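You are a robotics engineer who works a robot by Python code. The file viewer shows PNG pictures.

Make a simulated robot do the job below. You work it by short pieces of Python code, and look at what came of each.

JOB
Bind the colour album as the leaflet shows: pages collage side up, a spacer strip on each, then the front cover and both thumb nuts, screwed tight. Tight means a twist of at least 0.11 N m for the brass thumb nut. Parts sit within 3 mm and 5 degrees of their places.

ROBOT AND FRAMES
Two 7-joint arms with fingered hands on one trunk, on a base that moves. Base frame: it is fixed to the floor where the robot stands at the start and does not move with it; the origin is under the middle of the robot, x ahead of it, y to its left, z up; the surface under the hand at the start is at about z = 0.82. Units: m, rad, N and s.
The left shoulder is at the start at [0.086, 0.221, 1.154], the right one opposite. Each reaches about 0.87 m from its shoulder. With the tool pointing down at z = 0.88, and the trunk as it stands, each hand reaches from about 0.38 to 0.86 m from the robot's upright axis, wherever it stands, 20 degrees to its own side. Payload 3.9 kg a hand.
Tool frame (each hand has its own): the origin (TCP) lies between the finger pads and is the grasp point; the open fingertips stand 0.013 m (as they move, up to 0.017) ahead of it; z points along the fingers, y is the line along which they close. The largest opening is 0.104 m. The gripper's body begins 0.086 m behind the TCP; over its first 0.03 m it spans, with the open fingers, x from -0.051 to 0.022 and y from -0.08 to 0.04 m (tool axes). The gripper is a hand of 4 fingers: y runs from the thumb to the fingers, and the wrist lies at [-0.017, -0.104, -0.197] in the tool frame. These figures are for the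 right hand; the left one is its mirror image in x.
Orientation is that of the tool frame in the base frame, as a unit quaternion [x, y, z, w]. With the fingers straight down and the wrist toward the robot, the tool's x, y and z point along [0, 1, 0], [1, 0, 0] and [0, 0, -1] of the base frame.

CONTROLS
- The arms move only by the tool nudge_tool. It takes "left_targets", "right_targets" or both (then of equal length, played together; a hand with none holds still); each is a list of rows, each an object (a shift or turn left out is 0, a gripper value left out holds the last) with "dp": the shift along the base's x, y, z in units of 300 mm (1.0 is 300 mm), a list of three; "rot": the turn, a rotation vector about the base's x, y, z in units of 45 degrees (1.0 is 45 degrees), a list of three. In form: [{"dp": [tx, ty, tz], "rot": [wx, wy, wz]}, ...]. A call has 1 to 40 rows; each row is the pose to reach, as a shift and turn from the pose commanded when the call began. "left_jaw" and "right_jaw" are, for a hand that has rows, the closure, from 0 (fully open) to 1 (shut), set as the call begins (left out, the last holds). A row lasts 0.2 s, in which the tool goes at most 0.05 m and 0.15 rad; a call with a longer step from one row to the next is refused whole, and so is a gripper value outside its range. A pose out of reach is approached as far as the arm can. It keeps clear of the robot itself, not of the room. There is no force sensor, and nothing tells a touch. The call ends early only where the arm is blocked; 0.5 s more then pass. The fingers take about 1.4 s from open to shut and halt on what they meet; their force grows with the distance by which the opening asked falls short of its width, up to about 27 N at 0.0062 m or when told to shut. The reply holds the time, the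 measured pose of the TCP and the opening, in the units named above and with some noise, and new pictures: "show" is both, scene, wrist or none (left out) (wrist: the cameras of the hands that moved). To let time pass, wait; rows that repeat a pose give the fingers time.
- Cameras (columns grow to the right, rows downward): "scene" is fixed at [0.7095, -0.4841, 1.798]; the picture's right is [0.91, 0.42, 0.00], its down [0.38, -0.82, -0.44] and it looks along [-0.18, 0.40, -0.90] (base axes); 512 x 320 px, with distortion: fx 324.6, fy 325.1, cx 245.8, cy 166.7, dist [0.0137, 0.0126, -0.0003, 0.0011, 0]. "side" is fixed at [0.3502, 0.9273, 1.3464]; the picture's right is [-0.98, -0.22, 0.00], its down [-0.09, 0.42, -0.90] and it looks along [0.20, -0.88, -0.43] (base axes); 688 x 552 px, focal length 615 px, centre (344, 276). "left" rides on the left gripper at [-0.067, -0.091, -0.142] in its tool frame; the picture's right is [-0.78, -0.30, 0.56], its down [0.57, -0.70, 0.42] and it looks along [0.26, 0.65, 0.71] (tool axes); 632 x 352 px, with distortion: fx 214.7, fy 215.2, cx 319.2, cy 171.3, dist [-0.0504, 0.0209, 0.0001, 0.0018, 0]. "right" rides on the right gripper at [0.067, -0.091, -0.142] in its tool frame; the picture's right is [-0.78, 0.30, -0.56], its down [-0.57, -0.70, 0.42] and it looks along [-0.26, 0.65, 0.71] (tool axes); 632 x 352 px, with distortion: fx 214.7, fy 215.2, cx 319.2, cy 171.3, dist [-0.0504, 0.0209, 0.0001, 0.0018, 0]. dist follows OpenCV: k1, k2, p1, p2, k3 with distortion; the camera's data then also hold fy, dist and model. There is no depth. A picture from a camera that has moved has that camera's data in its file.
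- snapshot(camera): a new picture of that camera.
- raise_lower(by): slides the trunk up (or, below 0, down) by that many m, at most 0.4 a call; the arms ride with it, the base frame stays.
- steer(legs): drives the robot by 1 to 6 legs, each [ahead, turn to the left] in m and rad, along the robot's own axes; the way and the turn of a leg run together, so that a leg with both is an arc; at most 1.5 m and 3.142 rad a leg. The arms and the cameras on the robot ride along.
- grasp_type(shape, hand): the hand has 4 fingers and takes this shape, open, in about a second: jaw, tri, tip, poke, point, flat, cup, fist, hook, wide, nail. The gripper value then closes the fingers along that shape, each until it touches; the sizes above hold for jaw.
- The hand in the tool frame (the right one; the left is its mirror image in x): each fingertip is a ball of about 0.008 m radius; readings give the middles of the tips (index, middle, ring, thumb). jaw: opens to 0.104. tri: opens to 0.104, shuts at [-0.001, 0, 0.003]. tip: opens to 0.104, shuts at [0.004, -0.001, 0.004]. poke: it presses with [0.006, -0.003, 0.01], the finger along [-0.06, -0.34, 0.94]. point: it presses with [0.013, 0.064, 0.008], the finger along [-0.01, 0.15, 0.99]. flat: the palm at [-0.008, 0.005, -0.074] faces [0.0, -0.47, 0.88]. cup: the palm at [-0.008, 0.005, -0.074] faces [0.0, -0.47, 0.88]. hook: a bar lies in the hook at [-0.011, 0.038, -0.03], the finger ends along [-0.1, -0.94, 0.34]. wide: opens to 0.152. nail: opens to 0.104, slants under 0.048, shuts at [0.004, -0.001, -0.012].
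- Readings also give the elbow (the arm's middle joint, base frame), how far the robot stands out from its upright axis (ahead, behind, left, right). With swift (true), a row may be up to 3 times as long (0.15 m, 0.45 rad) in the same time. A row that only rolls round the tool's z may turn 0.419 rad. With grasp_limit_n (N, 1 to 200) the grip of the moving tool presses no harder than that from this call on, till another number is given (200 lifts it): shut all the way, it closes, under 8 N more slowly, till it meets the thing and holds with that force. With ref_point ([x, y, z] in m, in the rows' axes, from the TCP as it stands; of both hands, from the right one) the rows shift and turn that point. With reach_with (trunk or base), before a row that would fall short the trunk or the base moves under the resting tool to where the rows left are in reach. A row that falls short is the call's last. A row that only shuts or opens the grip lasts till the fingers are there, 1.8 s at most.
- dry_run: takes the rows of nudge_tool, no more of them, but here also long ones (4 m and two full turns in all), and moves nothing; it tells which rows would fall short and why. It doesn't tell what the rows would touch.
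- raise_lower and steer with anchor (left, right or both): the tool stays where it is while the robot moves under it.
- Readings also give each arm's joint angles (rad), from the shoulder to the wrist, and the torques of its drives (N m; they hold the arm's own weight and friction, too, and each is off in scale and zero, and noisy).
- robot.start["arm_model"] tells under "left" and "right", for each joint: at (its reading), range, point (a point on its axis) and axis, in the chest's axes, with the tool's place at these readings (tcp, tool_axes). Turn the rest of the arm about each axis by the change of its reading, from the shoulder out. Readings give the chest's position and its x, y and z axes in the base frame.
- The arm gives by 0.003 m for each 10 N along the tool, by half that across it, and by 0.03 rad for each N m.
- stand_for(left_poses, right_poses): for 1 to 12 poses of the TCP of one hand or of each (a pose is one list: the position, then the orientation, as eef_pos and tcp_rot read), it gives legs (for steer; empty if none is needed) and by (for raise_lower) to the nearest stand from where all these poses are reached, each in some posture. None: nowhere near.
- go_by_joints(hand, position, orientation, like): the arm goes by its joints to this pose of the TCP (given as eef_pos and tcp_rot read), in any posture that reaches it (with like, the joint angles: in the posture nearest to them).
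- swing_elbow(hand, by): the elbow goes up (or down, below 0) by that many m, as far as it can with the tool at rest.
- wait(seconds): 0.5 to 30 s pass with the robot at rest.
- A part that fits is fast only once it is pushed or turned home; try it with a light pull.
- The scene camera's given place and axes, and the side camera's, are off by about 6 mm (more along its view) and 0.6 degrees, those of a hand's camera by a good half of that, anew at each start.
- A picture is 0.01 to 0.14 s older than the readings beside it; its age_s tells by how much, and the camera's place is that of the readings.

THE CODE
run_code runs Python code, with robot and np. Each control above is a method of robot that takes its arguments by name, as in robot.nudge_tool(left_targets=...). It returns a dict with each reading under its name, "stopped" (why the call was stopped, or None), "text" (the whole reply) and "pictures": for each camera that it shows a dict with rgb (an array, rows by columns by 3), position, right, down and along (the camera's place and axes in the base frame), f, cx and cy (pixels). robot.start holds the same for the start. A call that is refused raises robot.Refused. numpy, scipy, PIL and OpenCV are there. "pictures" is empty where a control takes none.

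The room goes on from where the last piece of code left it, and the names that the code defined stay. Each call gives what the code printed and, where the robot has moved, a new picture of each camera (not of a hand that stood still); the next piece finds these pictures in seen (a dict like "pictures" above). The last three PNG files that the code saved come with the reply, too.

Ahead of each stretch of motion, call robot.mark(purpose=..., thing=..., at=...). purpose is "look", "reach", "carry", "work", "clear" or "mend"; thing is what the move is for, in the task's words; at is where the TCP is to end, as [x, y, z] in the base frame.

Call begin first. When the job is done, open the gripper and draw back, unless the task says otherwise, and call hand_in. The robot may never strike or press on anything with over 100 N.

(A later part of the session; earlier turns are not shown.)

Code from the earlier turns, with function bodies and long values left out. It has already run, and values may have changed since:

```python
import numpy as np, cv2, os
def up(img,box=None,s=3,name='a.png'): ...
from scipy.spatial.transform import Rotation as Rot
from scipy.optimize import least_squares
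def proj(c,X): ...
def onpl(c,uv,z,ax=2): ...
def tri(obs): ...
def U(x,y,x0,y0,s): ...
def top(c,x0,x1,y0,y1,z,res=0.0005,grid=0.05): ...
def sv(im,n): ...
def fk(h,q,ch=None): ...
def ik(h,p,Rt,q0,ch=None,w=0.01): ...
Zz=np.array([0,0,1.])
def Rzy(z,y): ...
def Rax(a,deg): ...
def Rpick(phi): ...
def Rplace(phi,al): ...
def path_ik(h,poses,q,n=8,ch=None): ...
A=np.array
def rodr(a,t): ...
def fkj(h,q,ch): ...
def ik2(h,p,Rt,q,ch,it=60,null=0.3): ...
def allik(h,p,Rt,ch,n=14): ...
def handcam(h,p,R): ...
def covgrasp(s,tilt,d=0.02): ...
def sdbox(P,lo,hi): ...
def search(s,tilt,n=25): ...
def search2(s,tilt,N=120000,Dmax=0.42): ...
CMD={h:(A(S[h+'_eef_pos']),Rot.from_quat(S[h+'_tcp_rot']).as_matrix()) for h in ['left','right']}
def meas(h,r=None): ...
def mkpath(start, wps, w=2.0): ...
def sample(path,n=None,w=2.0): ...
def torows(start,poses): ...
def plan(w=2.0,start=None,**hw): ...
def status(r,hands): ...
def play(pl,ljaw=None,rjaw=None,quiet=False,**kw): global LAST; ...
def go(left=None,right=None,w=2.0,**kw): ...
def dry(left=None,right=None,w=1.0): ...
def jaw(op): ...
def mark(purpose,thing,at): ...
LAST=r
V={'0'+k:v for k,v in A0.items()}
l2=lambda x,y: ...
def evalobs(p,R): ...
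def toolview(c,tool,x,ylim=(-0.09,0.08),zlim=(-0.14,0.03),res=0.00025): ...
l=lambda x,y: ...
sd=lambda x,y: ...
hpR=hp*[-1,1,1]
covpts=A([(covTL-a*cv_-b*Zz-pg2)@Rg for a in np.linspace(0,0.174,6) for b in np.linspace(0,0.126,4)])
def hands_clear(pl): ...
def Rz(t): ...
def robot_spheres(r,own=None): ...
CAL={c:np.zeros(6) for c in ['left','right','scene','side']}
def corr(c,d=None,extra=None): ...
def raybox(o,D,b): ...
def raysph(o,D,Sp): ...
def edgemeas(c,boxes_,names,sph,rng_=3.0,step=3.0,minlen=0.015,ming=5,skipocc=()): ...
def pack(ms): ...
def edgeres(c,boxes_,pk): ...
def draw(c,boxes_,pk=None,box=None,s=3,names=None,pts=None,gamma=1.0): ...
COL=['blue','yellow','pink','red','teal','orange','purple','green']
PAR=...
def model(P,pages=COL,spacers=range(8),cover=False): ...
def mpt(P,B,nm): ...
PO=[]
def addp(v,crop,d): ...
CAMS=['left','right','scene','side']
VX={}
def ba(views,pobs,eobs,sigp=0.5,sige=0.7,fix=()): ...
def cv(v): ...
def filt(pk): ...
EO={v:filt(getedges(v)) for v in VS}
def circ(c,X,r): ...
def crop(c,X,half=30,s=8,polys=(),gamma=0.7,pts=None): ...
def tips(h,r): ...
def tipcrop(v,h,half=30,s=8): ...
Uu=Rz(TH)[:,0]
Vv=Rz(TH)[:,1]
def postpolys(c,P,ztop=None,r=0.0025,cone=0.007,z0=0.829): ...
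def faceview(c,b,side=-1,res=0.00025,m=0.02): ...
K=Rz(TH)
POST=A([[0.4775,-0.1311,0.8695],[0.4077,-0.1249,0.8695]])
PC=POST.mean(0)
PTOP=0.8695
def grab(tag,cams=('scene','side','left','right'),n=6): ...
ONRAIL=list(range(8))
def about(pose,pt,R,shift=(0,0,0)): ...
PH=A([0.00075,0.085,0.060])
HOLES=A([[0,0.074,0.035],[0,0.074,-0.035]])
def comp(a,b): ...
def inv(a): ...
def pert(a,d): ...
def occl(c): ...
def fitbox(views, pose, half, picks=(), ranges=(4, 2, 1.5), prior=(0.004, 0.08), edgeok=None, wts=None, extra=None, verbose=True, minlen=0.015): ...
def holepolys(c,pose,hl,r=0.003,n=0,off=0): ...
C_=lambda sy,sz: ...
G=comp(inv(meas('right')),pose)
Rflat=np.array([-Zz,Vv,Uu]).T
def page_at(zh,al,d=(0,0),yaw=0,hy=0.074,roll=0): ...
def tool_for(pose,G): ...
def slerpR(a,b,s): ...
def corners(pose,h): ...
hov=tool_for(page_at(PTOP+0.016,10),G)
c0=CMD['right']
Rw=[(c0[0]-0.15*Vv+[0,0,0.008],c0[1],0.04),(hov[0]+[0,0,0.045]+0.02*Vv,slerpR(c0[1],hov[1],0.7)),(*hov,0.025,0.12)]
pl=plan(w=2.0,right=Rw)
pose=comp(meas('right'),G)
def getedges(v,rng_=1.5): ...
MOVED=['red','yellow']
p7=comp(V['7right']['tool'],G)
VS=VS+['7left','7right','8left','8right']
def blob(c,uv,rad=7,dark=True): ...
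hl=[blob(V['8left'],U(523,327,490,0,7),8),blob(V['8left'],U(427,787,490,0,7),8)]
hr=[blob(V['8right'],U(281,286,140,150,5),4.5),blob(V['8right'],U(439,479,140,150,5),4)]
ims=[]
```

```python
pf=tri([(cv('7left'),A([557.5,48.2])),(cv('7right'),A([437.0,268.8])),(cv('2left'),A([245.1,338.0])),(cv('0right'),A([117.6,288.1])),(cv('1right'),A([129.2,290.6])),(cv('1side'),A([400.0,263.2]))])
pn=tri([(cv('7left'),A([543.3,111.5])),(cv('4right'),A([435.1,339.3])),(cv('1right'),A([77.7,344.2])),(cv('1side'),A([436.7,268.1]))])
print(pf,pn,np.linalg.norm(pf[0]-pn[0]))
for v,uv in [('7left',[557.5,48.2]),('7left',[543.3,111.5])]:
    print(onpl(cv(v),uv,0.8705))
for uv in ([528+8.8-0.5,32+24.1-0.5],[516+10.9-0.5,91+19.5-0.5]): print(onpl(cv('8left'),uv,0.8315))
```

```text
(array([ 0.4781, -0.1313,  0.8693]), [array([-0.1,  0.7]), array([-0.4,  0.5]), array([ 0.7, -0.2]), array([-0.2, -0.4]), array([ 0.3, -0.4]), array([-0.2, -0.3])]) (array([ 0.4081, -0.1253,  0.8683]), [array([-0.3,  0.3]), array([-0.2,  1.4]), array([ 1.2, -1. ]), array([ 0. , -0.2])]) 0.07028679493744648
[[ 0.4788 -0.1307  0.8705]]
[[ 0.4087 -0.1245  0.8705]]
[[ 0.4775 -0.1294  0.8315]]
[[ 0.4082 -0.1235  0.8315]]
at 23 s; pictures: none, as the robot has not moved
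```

```python
POST=A([[0.4784,-0.1308,0.8712],[0.4085,-0.1246,0.8712]]); PC=POST.mean(0); PTOP=0.8712
STATIC={}
def localize(v,ranges=(2.5,1.5)):
    VX[v]=VX.get(v,np.zeros(6)); B=model(PAR)
    for rg_ in ranges:
        E=getedges(v,rg_)
        def f(d):
            e=edgeres(corr(V[v],None,d),B,E)/1.0; return np.r_[np.sign(e)*np.sqrt(np.log1p(e*e)),d/A([0.0005]*3+[0.0012]*3)]
        s=least_squares(f,VX[v],x_scale=0.001); VX[v]=s.x
    return s.x
def holes_now(tag,guess,radl=8,radr=4.5,verbose=True):
    # guess: 2x3 world
    out=[]
    for i in range(2):
        cl,cr=cv(tag+'left'),cv(tag+'right')
        a=blob(cl,proj(cl,guess[i])[0],radl); b=blob(cr,proj(cr,guess[i])[0],radr)
        X,e=tri([(cl,a),(cr,b)]); out.append(X)
        if verbose: print('hole',i,'rel post mm',((X-POST[i])@K*1e3).round(2),e)
    return A(out)
H=A([tri([(cv('8left'),hl[i]),(cv('8right'),hr[i])])[0] for i in range(2)])
HT=(H-meas('right')[0])@meas('right')[1]
def align(H,zh,Pt=None):
    # command that takes the holes H over the posts at height zh, level
    Pt=POST if Pt is None else Pt
    a=H[0]-H[1]; a/=np.linalg.norm(a); b=Pt[0]-Pt[1]; b/=np.linalg.norm(b); ax=np.cross(a,b)
    R=Rot.from_rotvec(ax).as_matrix(); m=H.mean(0); t=A([*Pt.mean(0)[:2],zh])-m
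    return about(CMD['right'],m,R,t)
t1=align(H,PTOP+0.004)
mark('carry','pink page',t1[0])
go(right=[(*t1,0.005,0.03)],w=1)
grab('9',('left','right'))
Hg=meas('right')[0]+HT@meas('right')[1].T
for v in ('9left','9right'): V[v]['occ']={'obj':(*comp(meas('right'),G),PH+0.004)}; print(localize(v)*1e3)
print((Hg-POST)@K*1e3); H=holes_now('9',Hg)
sv(np.hstack([crop(cv('9left'),POST.mean(0),50,7,pts=POST),crop(cv('9right'),POST.mean(0),50,7,pts=POST)]),'a.png')
```

```text
right t=24.1 p [ 0.4575 -0.2777  0.905 ] err mm [ 0.7  0.6 -1.2] mrad [-4. -2. -0.] open 0.0 q [ 0.76  1.2  -1.17  1.43  2.09 -1.31  1.2 ] chz 1.3112 
[ 0.1935 -0.5476 -0.1102  0.7666 -0.5329 -0.1325]
[-0.3271  0.1063  0.9738  1.6259  1.1819  0.4623]
[[ 0.3607 -0.7638  4.0615]
 [ 0.571  -0.8494  3.9192]]
hole 0 rel post mm [-0.26 -0.98  3.57] [array([0.2, 0.3]), array([-0.3, -0.3])]
hole 1 rel post mm [-0.26 -1.25  3.58] [array([0.3, 0.4]), array([-0.3, -0.3])]
at 24 s; pictures: scene, right, side, a.png
```

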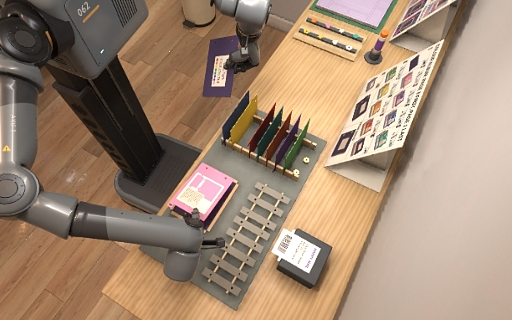

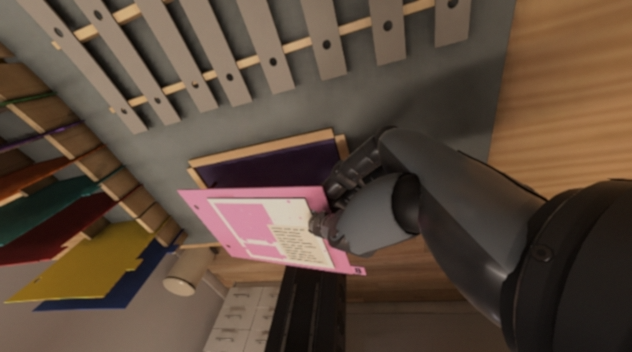

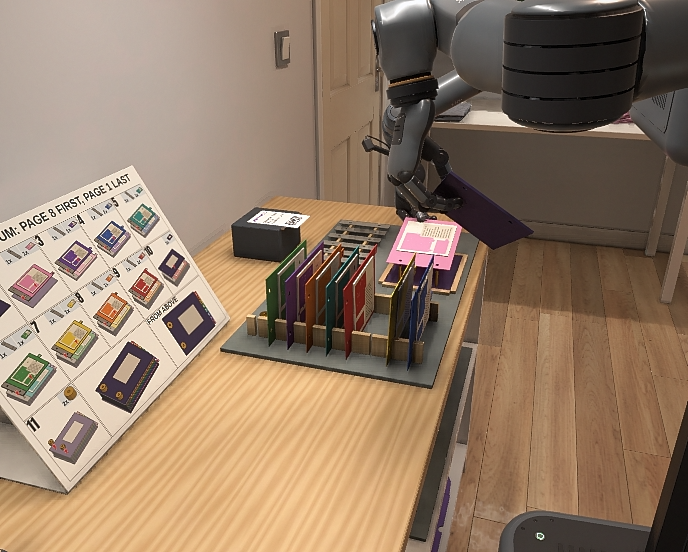

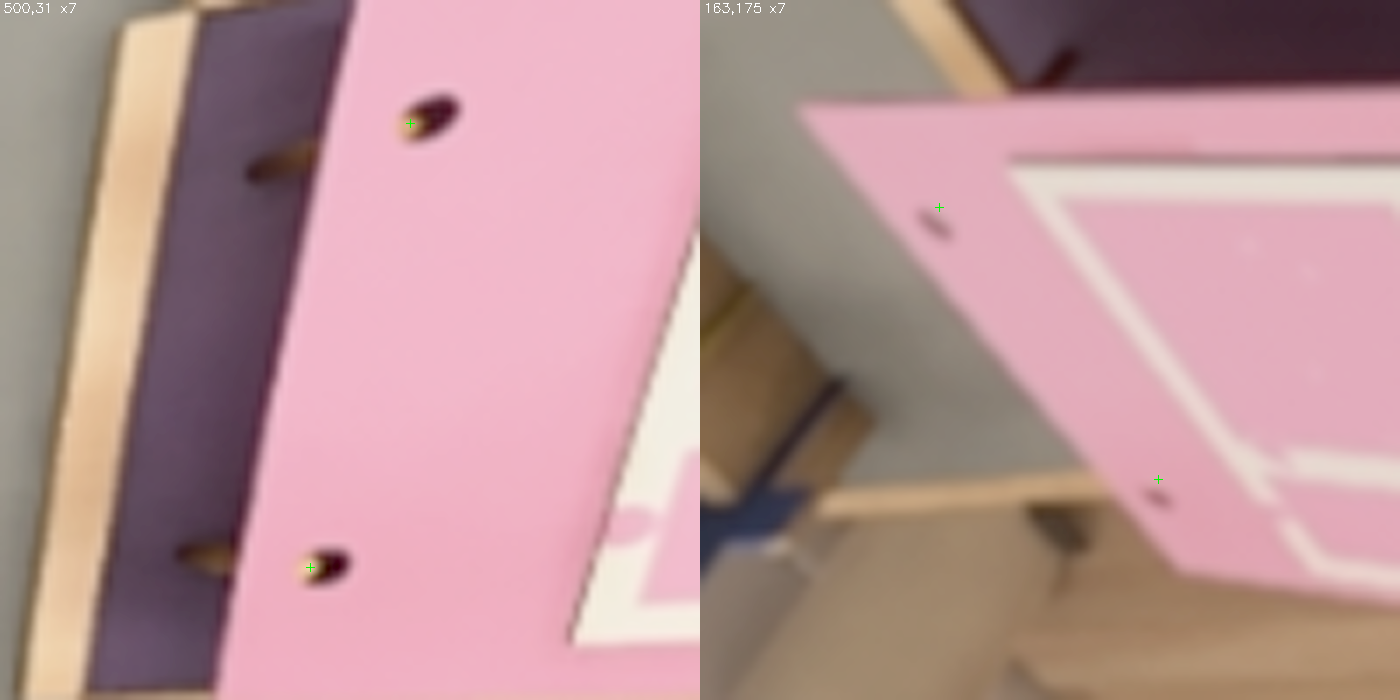

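```python
c0=CMD['right']
t1=(c0[0]+0.0008*Vv-0.003*Zz,c0[1]); t2=(c0[0]+0.0008*Vv-0.015*Zz,c0[1])
mark('carry','pink page',t2[0])
go(right=[(*t1,0.003),(*t2,0.005)],w=1)
grab('10',('left','right'))
Hg=meas('right')[0]+HT@meas('right')[1].T; print((Hg-POST)@K*1e3)
sv(np.hstack([crop(cv('10left'),POST.mean(0),50,7,pts=np.r_[POST,Hg]),crop(cv('10right'),POST.mean(0),50,7,pts=np.r_[POST,Hg])]),'a.png')
```

```text
right t=25.4 p [ 0.4569 -0.2762  0.8916] err mm [0.1 1.3 0.4] mrad [-4. -2. -0.] open 0.0 q [ 0.75  1.17 -1.18  1.39  2.08 -1.31  1.19] chz 1.3112 
[[-0.3713  0.6764 -9.3385]
 [-0.161   0.5908 -9.4808]]
at 25 s; pictures: scene, right, side, a.png
```

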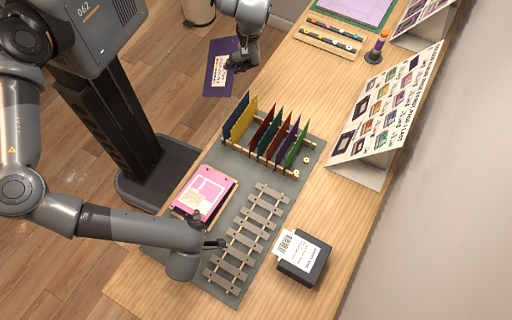

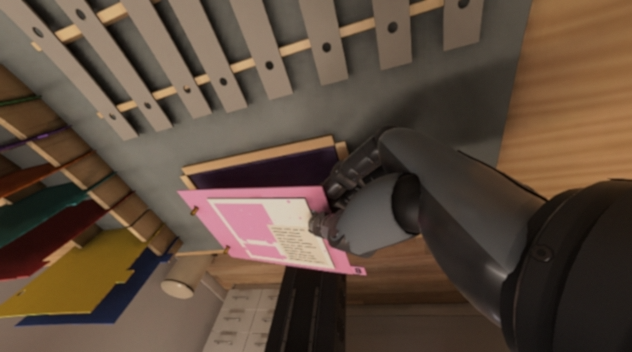

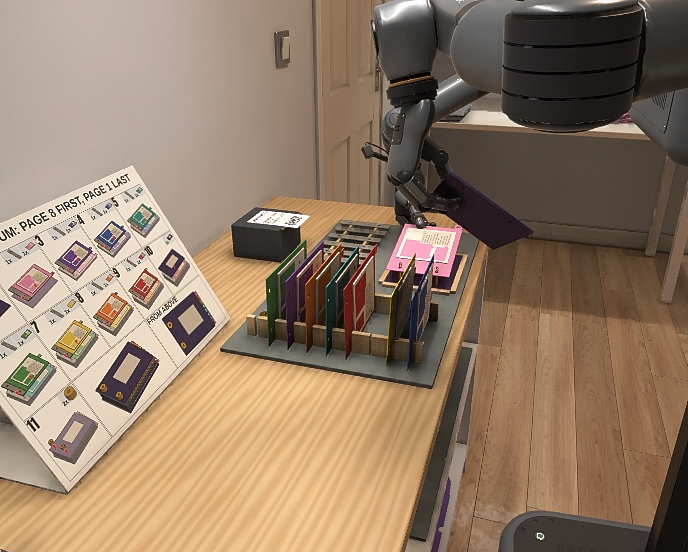

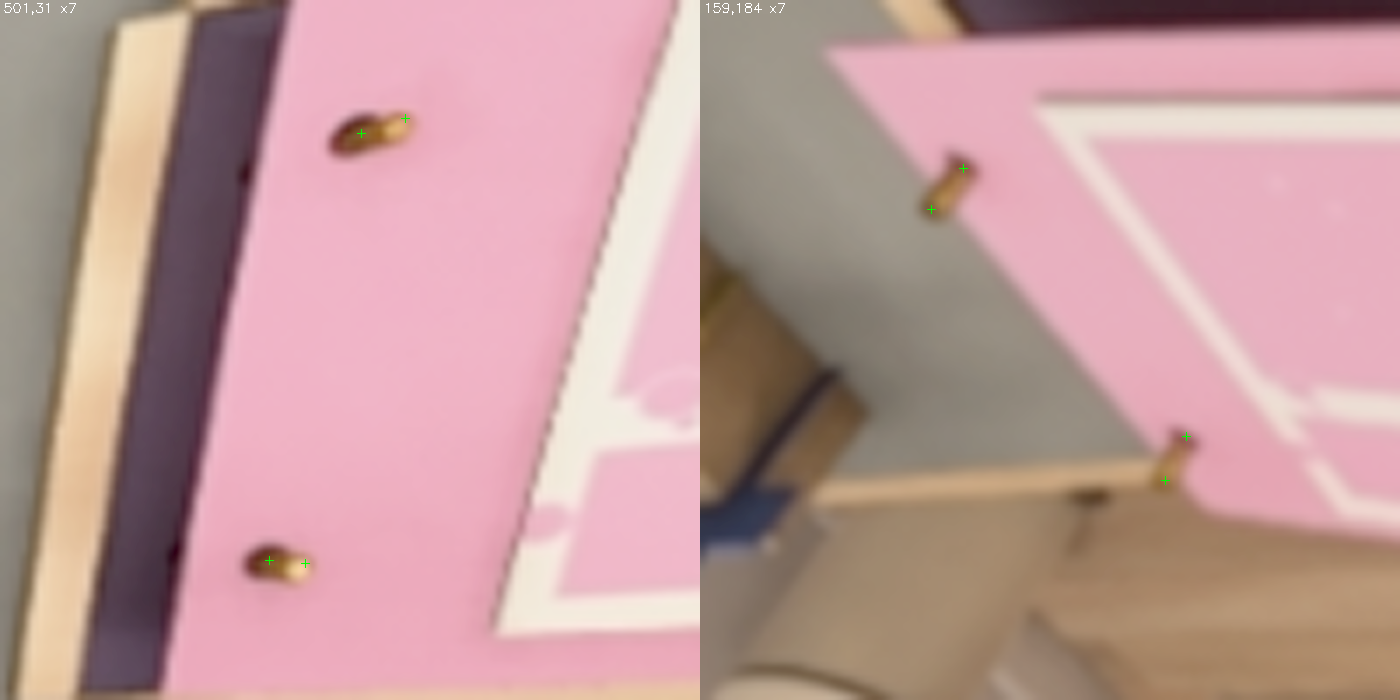

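```python
def handsph(op=0.0):
    d=op/2
    return A([[0.008,0.008+d,0.004,0.008],[-0.011,0.008+d,0.004,0.008],[-0.03,0.008+d,0,0.008],[0,-0.009-d,0.003,0.009],
     [0.009,0.017+d,-0.007,0.008],[-0.011,0.021+d,-0.004,0.008],[-0.031,0.02+d,-0.006,0.008],
     [0.01,0.028+d*0.7,-0.031,0.0095],[-0.011,0.038+d*0.7,-0.027,0.0095],[-0.033,0.033+d*0.7,-0.028,0.0095],
     [0.012,0.029,-0.082,0.012],[-0.011,0.031,-0.082,0.012],[-0.037,0.03,-0.08,0.012]])
def lowest(t,op=0.0):
    s=handsph(op); P=t[0]+s[:,:3]@t[1].T; z=P[:,2]-s[:,3]; return z.min(),int(z.argmin())
c0=CMD['right']; m=Hg.mean(0)-0.0005*Vv; m0=Hg.mean(0)
low=about(c0,m0,Rax(Uu,-4),[0,0,0.843-m0[2]]-0.0005*Vv); print(low[0],lowest(low),lowest(low,0.008))
out1=(low[0]-0.022*Vv+[0,0,-0.004],Rax(Uu,-8)@low[1]); out2=(low[0]-0.045*Vv+[0,0,0.0],Rax(Uu,-12)@low[1]); print(lowest(out1,0.008),lowest(out2,0.008))
def Rsp(i): return Rzy(-Zz,Rz(PAR['sa%d'%i])[:,1])
def spc(i): return A([PAR['sx%d'%i],PAR['sy%d'%i],PAR['sz']-0.001])
RS=Rsp(0); print(np.degrees(Rot.from_matrix(RS@out2[1].T).as_rotvec()))
pre=spc(0)+[0,0,0.06]-0.015*Vv
Rw=[low,out1,out2,(out2[0]+[0.01,0,0.06],slerpR(out2[1],RS,0.12)),(A([0.58,-0.2,0.95]),slerpR(out2[1],RS,0.7)),(pre,RS)]
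r=dry(right=Rw)
q=A(LAST['right_joint angles']); ch=A(LAST['chest position'])
for t in plan(right=Rw)['right'][::2]:
    q,e,mg,P=ik2('right',*t,q,ch,it=15,null=0.05); print(t[0].round(3),q.round(2),'%.3f %.2f'%(e,mg),P[3].round(2),P[5].round(2),'low %.3f'%lowest(t,0.02)[0])
```

```text
[ 0.457  -0.2756  0.8827] (np.float64(0.8464338745931869), 8) (np.float64(0.8437825074696569), 8)
(np.float64(0.8454973702457363), 8) (np.float64(0.8525350418576786), 8)
[ 28.9663 -77.3612 133.1273]
every row is in reach
right fingertips at the last pose, as now bent (base frame): [[0.619, -0.109, 0.893], [0.637, -0.11, 0.894], [0.654, -0.118, 0.897], [0.625, -0.121, 0.895]]
[ 0.457 -0.278  0.888] [ 0.75  1.17 -1.19  1.4   2.05 -1.3   1.22] 0.000 0.71 [ 0.24 -0.46  1.24] [ 0.53 -0.42  1.04] low 0.843
[ 0.455 -0.308  0.886] [ 0.81  1.22 -1.26  1.48  1.9  -1.3   1.34] 0.000 0.71 [ 0.23 -0.46  1.26] [ 0.53 -0.42  1.07] low 0.850
[ 0.461 -0.32   0.926] [ 0.85  1.31 -1.24  1.59  1.86 -1.32  1.22] 0.000 0.69 [ 0.23 -0.47  1.28] [ 0.53 -0.41  1.12] low 0.892
[ 0.476 -0.307  0.944] [ 0.88  1.3  -1.21  1.62  1.81 -1.3   1.04] 0.000 0.71 [ 0.23 -0.47  1.28] [ 0.54 -0.39  1.14] low 0.911
[ 0.495 -0.287  0.945] [ 0.9   1.25 -1.19  1.61  1.76 -1.25  0.85] 0.000 0.75 [ 0.24 -0.46  1.28] [ 0.56 -0.37  1.14] low 0.912
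[ 0.515 -0.267  0.946] [ 0.91  1.19 -1.17  1.6   1.72 -1.21  0.65] 0.000 0.80 [ 0.25 -0.45  1.27] [ 0.57 -0.35  1.15] low 0.914
[ 0.534 -0.247  0.947] [ 0.92  1.14 -1.16  1.58  1.69 -1.17  0.44] 0.000 0.84 [ 0.26 -0.44  1.26] [ 0.58 -0.33  1.15] low 0.917
[ 0.553 -0.227  0.948] [ 0.93  1.08 -1.13  1.55  1.67 -1.12  0.21] 0.000 0.88 [ 0.28 -0.43  1.26] [ 0.59 -0.31  1.15] low 0.922
[ 0.573 -0.207  0.949] [ 0.94  1.02 -1.11  1.51  1.67 -1.09 -0.04] 0.000 0.92 [ 0.29 -0.42  1.25] [ 0.6  -0.29  1.15] low 0.926
[ 0.589 -0.183  0.939] [ 0.94  0.95 -1.09  1.45  1.68 -1.05 -0.3 ] 0.000 0.96 [ 0.3  -0.41  1.24] [ 0.61 -0.27  1.14] low 0.920
[ 0.604 -0.157  0.923] [ 0.93  0.85 -1.07  1.37  1.7  -1.02 -0.59] 0.000 0.99 [ 0.3  -0.39  1.22] [ 0.62 -0.25  1.12] low 0.907
[ 0.618 -0.13   0.906] [ 0.93  0.74 -1.05  1.26  1.73 -1.01 -0.91] 0.000 1.00 [ 0.31 -0.36  1.21] [ 0.63 -0.23  1.1 ] low 0.892
[ 0.626 -0.117  0.897] [ 0.93  0.69 -1.03  1.19  1.75 -1.02 -1.08] 0.000 0.99 [ 0.32 -0.35  1.2 ] [ 0.63 -0.22  1.09] low 0.885
at 25 s; pictures: scene, side
```

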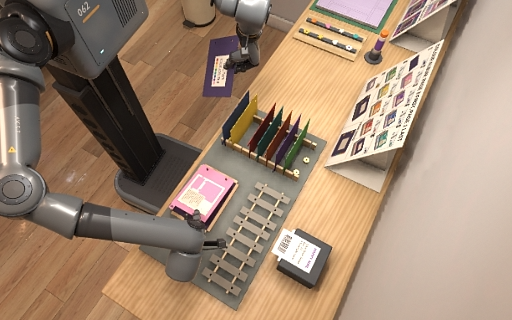

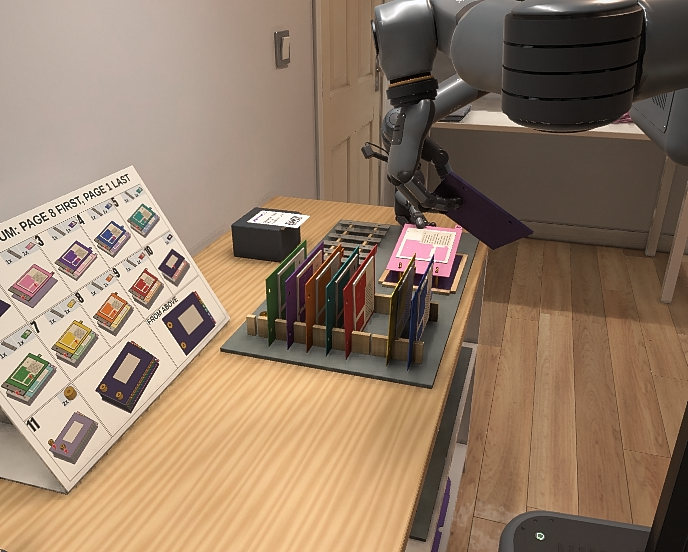

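```python
low=about(c0,m0,Rax(Uu,-4),[0,0,0.839-m0[2]]-0.0005*Vv)
out1=(low[0]-0.022*Vv+[0,0,-0.005],Rax(Uu,-10)@low[1]); out2=(low[0]-0.047*Vv+[0,0,0.0],Rax(Uu,-13)@low[1])
mark('carry','pink page',low[0])
go(right=[(*low,0.008,0.04)],w=1)
mark('clear','pink page',out2[0])
play({'right':[CMD['right']]},rjaw=jaw(0.012))
grab('11',('right','left'),n=3)
go(right=[(*out1,0.008,0.06),(*out2,0.015)],w=1.5)
grab('12',n=4)
sv(np.hstack([crop(cv('11right'),PC-0.07*Vv-0.03*Zz,110,3),crop(cv('12right'),PC-0.07*Vv-0.03*Zz,110,3)]),'a.png')
up(V['12left']['rgb'],(490,0,632,160),5,'b.png')
```

```text
right t=26.5 p [ 0.4578 -0.2752  0.8774] err mm [ 0.8  0.4 -1.3] mrad [ 1. -3.  3.] open 0.0 q [ 0.79  1.16 -1.25  1.41  2.04 -1.27  1.24] chz 1.3068 
right t=27.8 p [ 0.4578 -0.2754  0.8777] err mm [ 0.8  0.2 -1. ] mrad [ 1. -3.  3.] open 0.0104 q [ 0.79  1.16 -1.25  1.41  2.04 -1.27  1.24] chz 1.3068 
right t=29.4 p [ 0.4525 -0.3227  0.8793] err mm [-0.3 -0.3  0.6] mrad [ 6. -2. -2.] open 0.0103 q [ 0.84  1.24 -1.31  1.49  1.88 -1.29  1.39] chz 1.3068
at 29 s; pictures: scene, right, side, a.png, b.png
```

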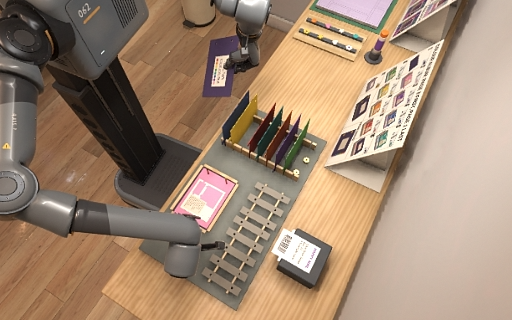

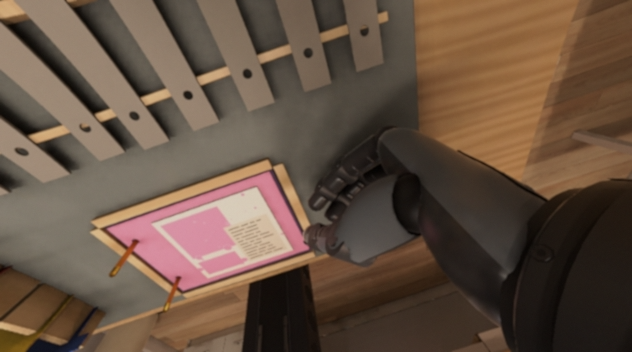

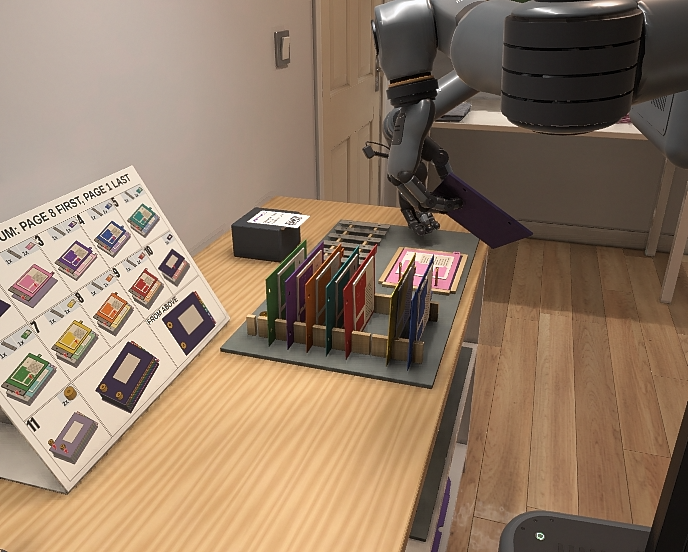

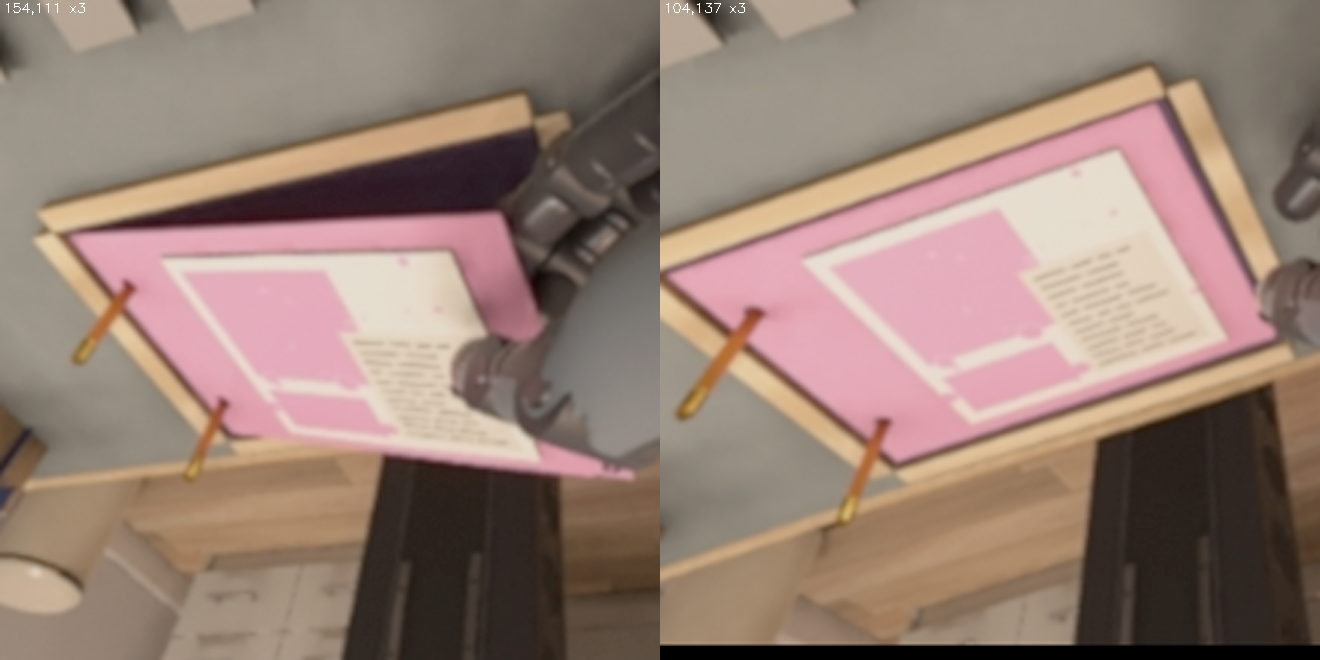

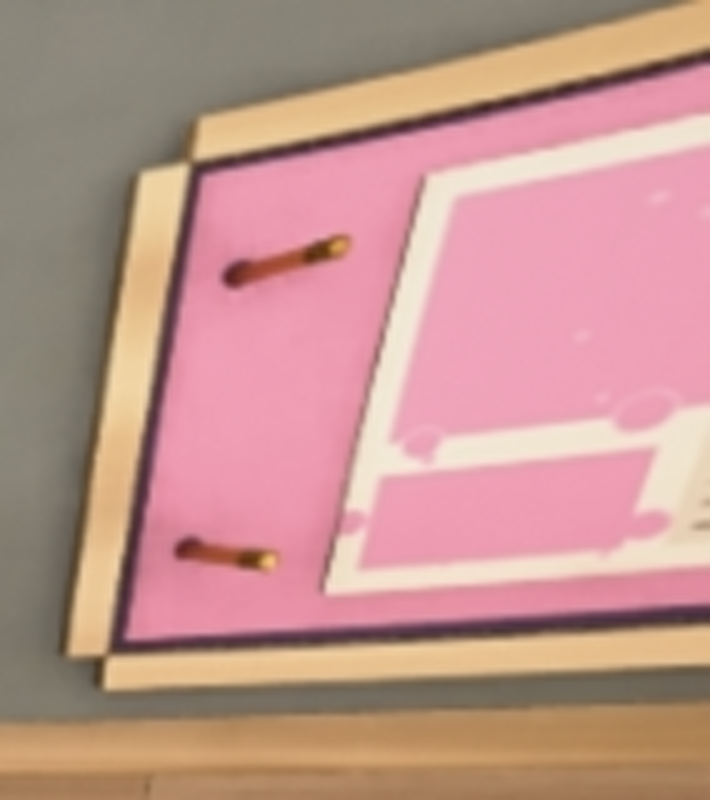

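```python
c0=CMD['right']; RS=Rsp(0)
pre=spc(0)+[0,0,0.055]-0.04*Vv
Rw=[(c0[0]+[0.01,0,0.055],slerpR(c0[1],RS,0.12)),(A([0.58,-0.21,0.94]),slerpR(c0[1],RS,0.7)),(pre,RS)]
mark('reach','spacer strip',spc(0))
go(right=Rw,rjaw=jaw(0.05),w=2.5)
r=robot.grasp_type(shape='tri',hand='right'); LAST=r; print(r['right_fingertips'],r['right_opening'],r['t'])
grab('13',n=4)
up(V['13side']['rgb'],(290,140,420,300),6,'a.png')
```

```text
right t=34.5 p [ 0.6229 -0.1416  0.893 ] err mm [-0.4  0.3  0.8] mrad [2. 2. 1.] open 0.0475 q [ 0.93  0.73 -1.03  1.18  1.8  -1.03 -1.13] chz 1.3064 
[[0.0123, 0.0567, 0.0027], [-0.0118, 0.0587, 0.004], [-0.0297, -0.0075, -0.0495], [-0.0006, -0.0592, 0.0012]] 0.1024 35.4
at 35 s; pictures: scene, right, side, a.png
```

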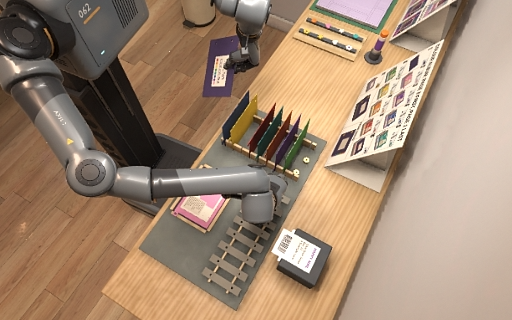

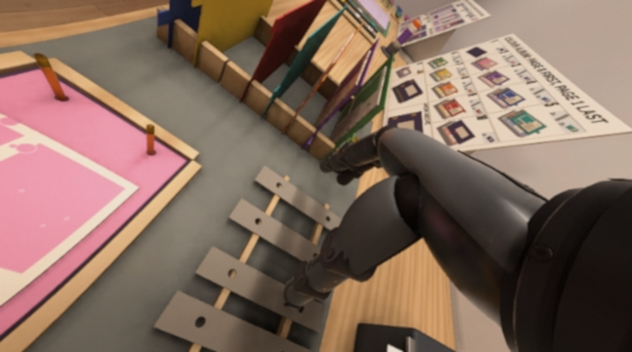

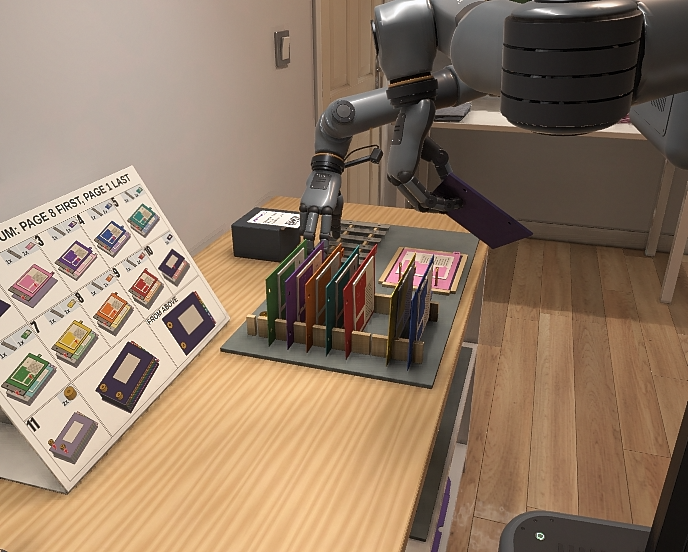

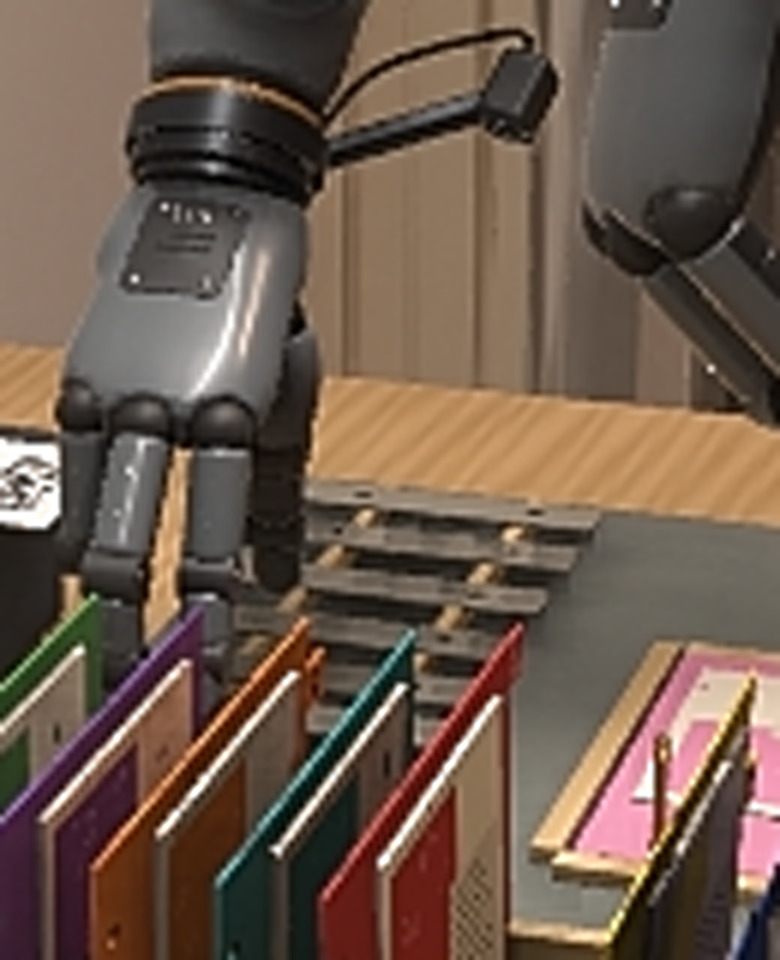

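```python
SH=A([0.060,0.011,0.001]); SHOLES=A([[-0.035,0,0],[0.035,0,0]])
stackbox=lambda n:(A([*(PC-0.074*Vv)[:2],0.8315+0.00175*n]),K,A([0.062,0.098,0.00175*n+0.0005]))
V['13right']['occ']={'stack':stackbox(1)}; print(localize('13right')*1e3)
B=model(PAR)
sv(draw(cv('13right'),B,box=(130,120,360,352),s=5,names=['s0','s1','s2','s3','jF','jL'],pts=POST),'a.png')
gs=spc(0)+[0,0,0.0033]+0.001*Uu; RS=Rsp(0)
mark('reach','spacer strip',gs)
go(right=[(gs+[0,0,0.022]-0.002*Vv,RS,0.011),(gs,RS,0.009)],rjaw=jaw(0.028),w=1.5)
print(LAST['right_fingertips'],(tips('right',LAST)-spc(0))@K*1e3)
grab('14',('right',),n=4)
up(V['14right']['rgb'],(200,110,420,330),5,'b.png')
```

```text
[-0.0664  0.6635  0.2054  1.1234  0.5356 -0.7474]
right t=37.6 p [ 0.6269 -0.102   0.8412] err mm [-1.   0.1  0.7] mrad [2. 2. 1.] open 0.0279 q [ 0.93  0.53 -1.05  0.96  1.75 -0.98 -1.2 ] chz 1.3064 
[[0.0082, 0.0215, 0.0042], [-0.0106, 0.0216, 0.0039], [-0.0299, -0.0068, -0.0545], [0.0001, -0.0223, 0.0024]] [[ -8.2032  21.5683  -0.1229]
 [ 10.5974  21.6616   0.1381]
 [ 30.0099  -6.8561  58.4433]
 [ -0.114  -22.2377   1.5766]]
at 38 s; pictures: scene, right, side, a.png, b.png
```

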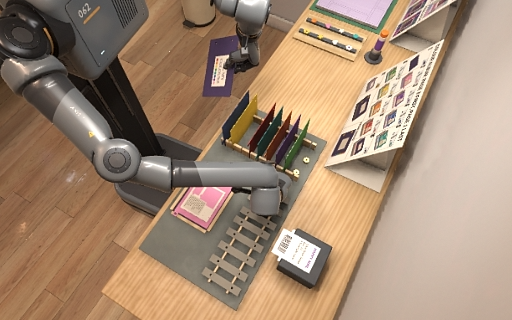

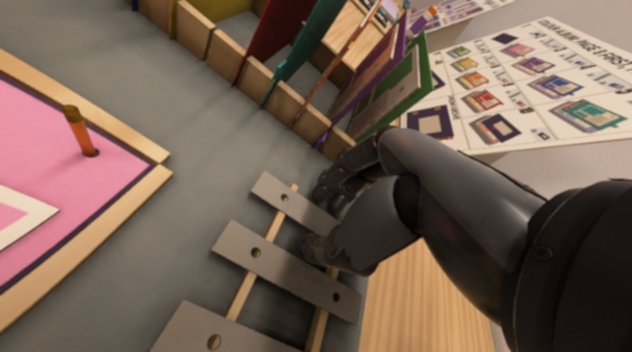

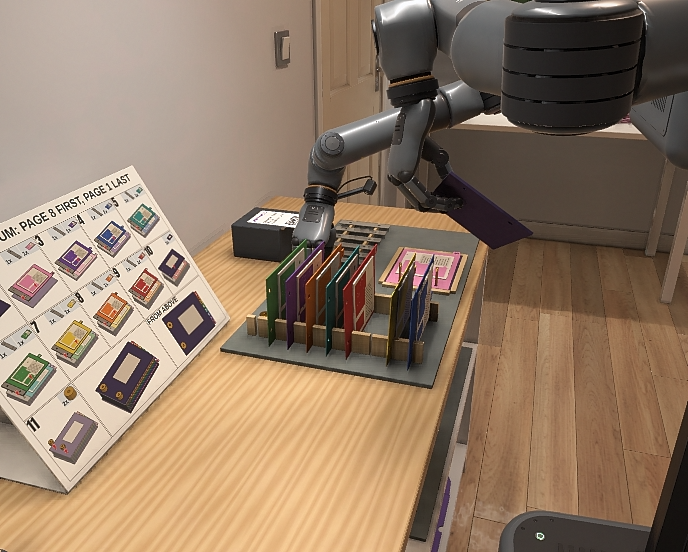

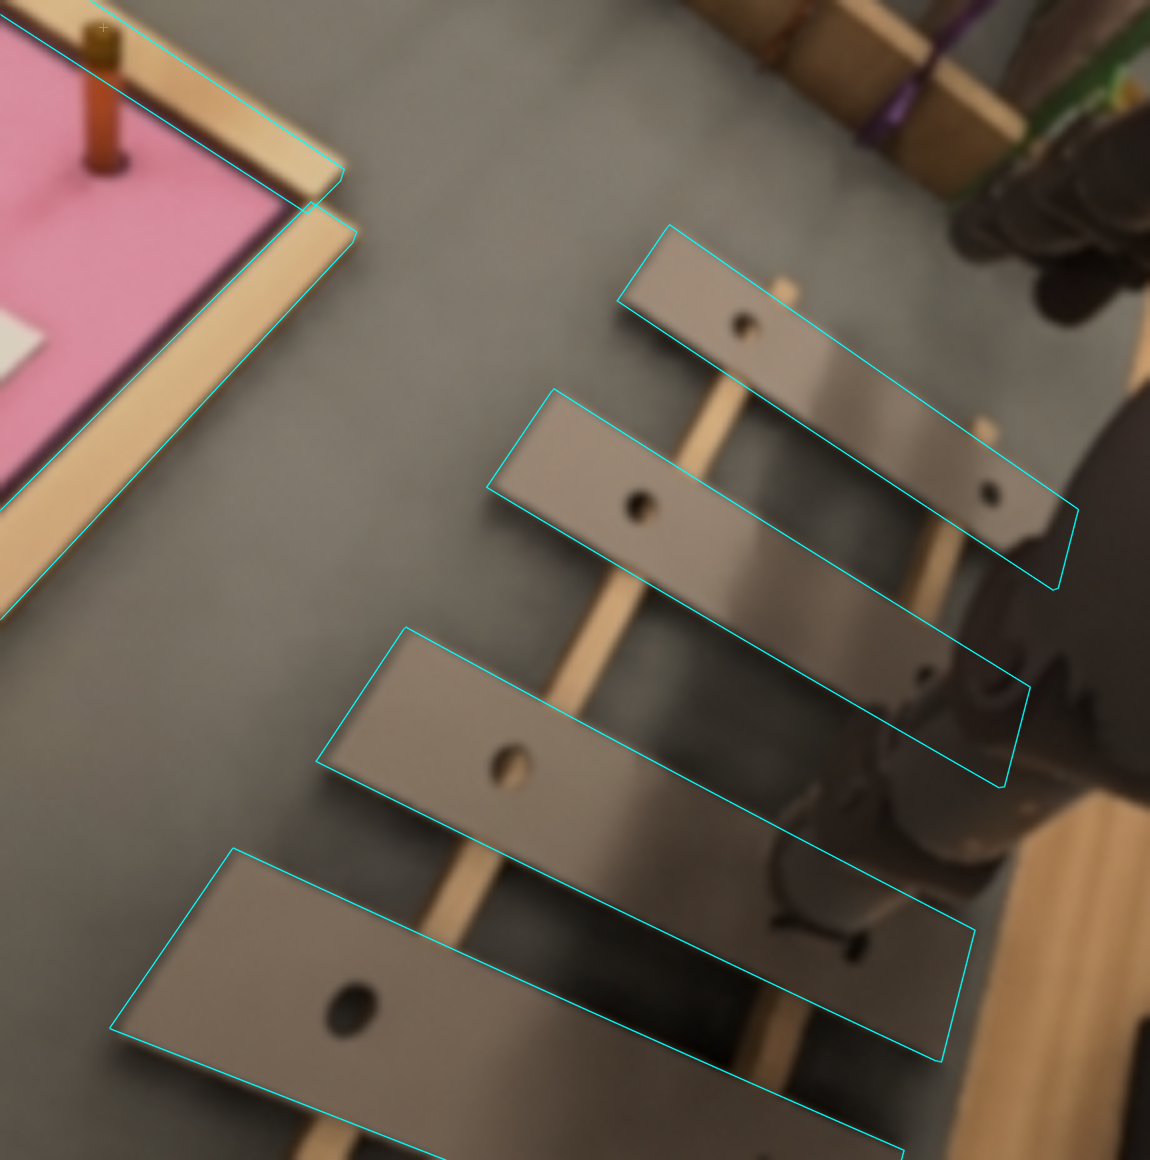

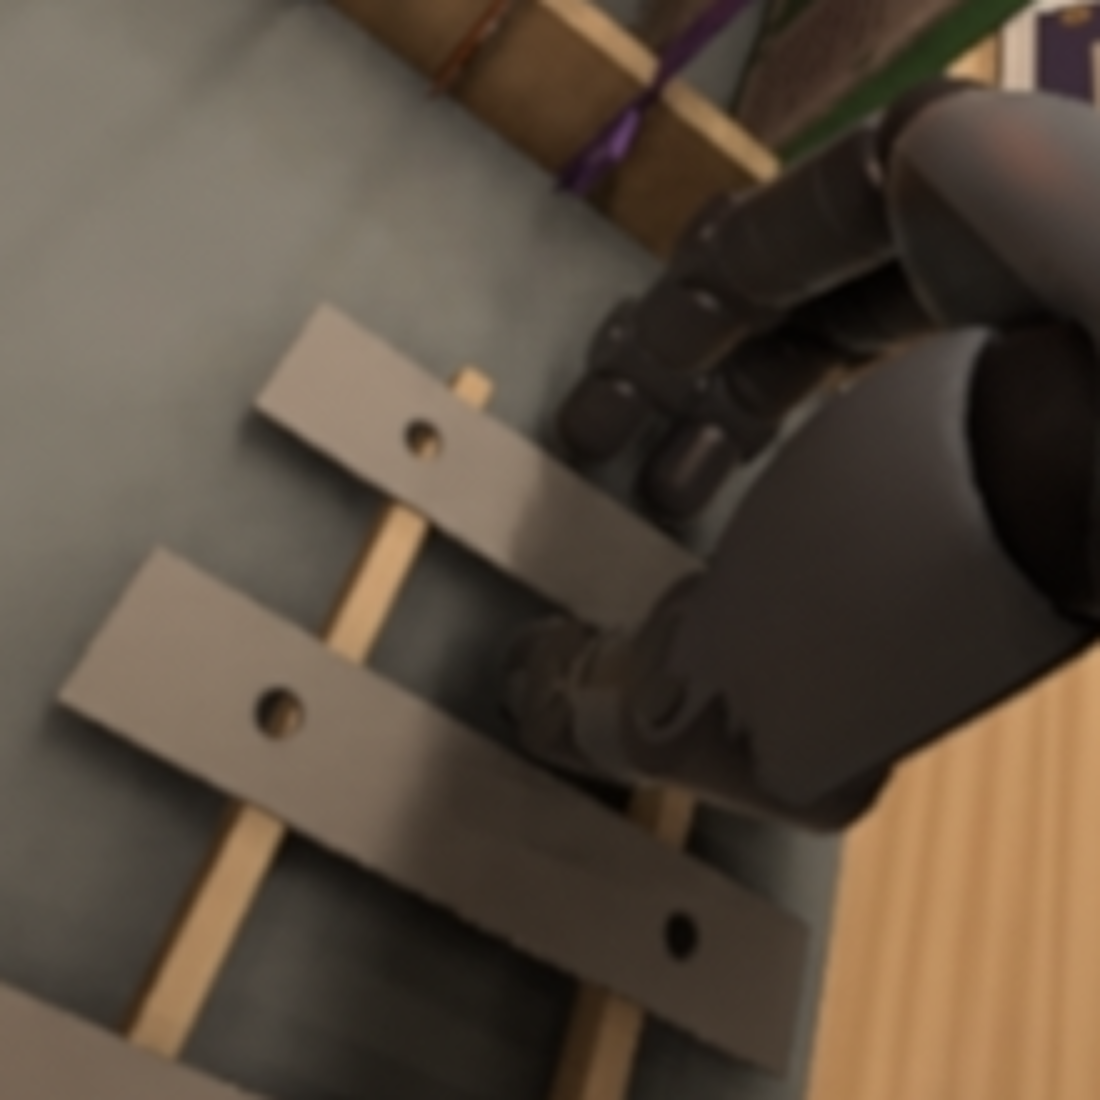

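```python
c0=CMD['right']
play({'right':[(c0[0]-0.001*Zz,c0[1])]},rjaw=1.0,grasp_limit_n=7)
print(LAST['right_fingertips'])
if LAST['right_opening']>0.0245: play({'right':[CMD['right']]*2}); print(LAST['right_fingertips'])
grab('15',('right',),n=3)
c0=CMD['right']; mark('carry','spacer strip',c0[0]+[0,0,0.03])
go(right=[(c0[0]+0.008*Zz,c0[1],0.008),(c0[0]+0.03*Zz-0.012*Vv-0.01*Uu,c0[1],0.015)],w=1); ONRAIL.remove(0)
print(LAST['right_fingertips'])
grab('16',('right',),n=4)
sv(np.hstack([cv2.resize(V[v]['rgb'][140:290,230:380],None,fx=5,fy=5,interpolation=cv2.INTER_CUBIC) for v in ('15right','16right')]),'a.png')
```

```text
right t=38.3 p [ 0.627  -0.1015  0.8414] err mm [-0.9  0.6  1.9] mrad [-2.  2. -3.] open 0.0156 q [ 0.93  0.53 -1.05  0.96  1.75 -0.98 -1.2 ] chz 1.3067 
[[0.0087, 0.0163, 0.0042], [-0.0108, 0.0141, 0.0052], [-0.0299, -0.0068, -0.0545], [0.0004, -0.0224, 0.004]]
right t=39.5 p [ 0.6162 -0.1123  0.8702] err mm [-0.7  0.9  0.7] mrad [2. 2. 1.] open 0.0152 q [ 0.92  0.67 -1.07  1.17  1.76 -0.97 -1.1 ] chz 1.3059 
[[0.0085, 0.0146, 0.0035], [-0.0105, 0.0145, 0.0045], [-0.03, -0.0062, -0.0619], [0.0001, -0.0198, 0.0033]]
at 40 s; pictures: scene, right, side, a.png
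```

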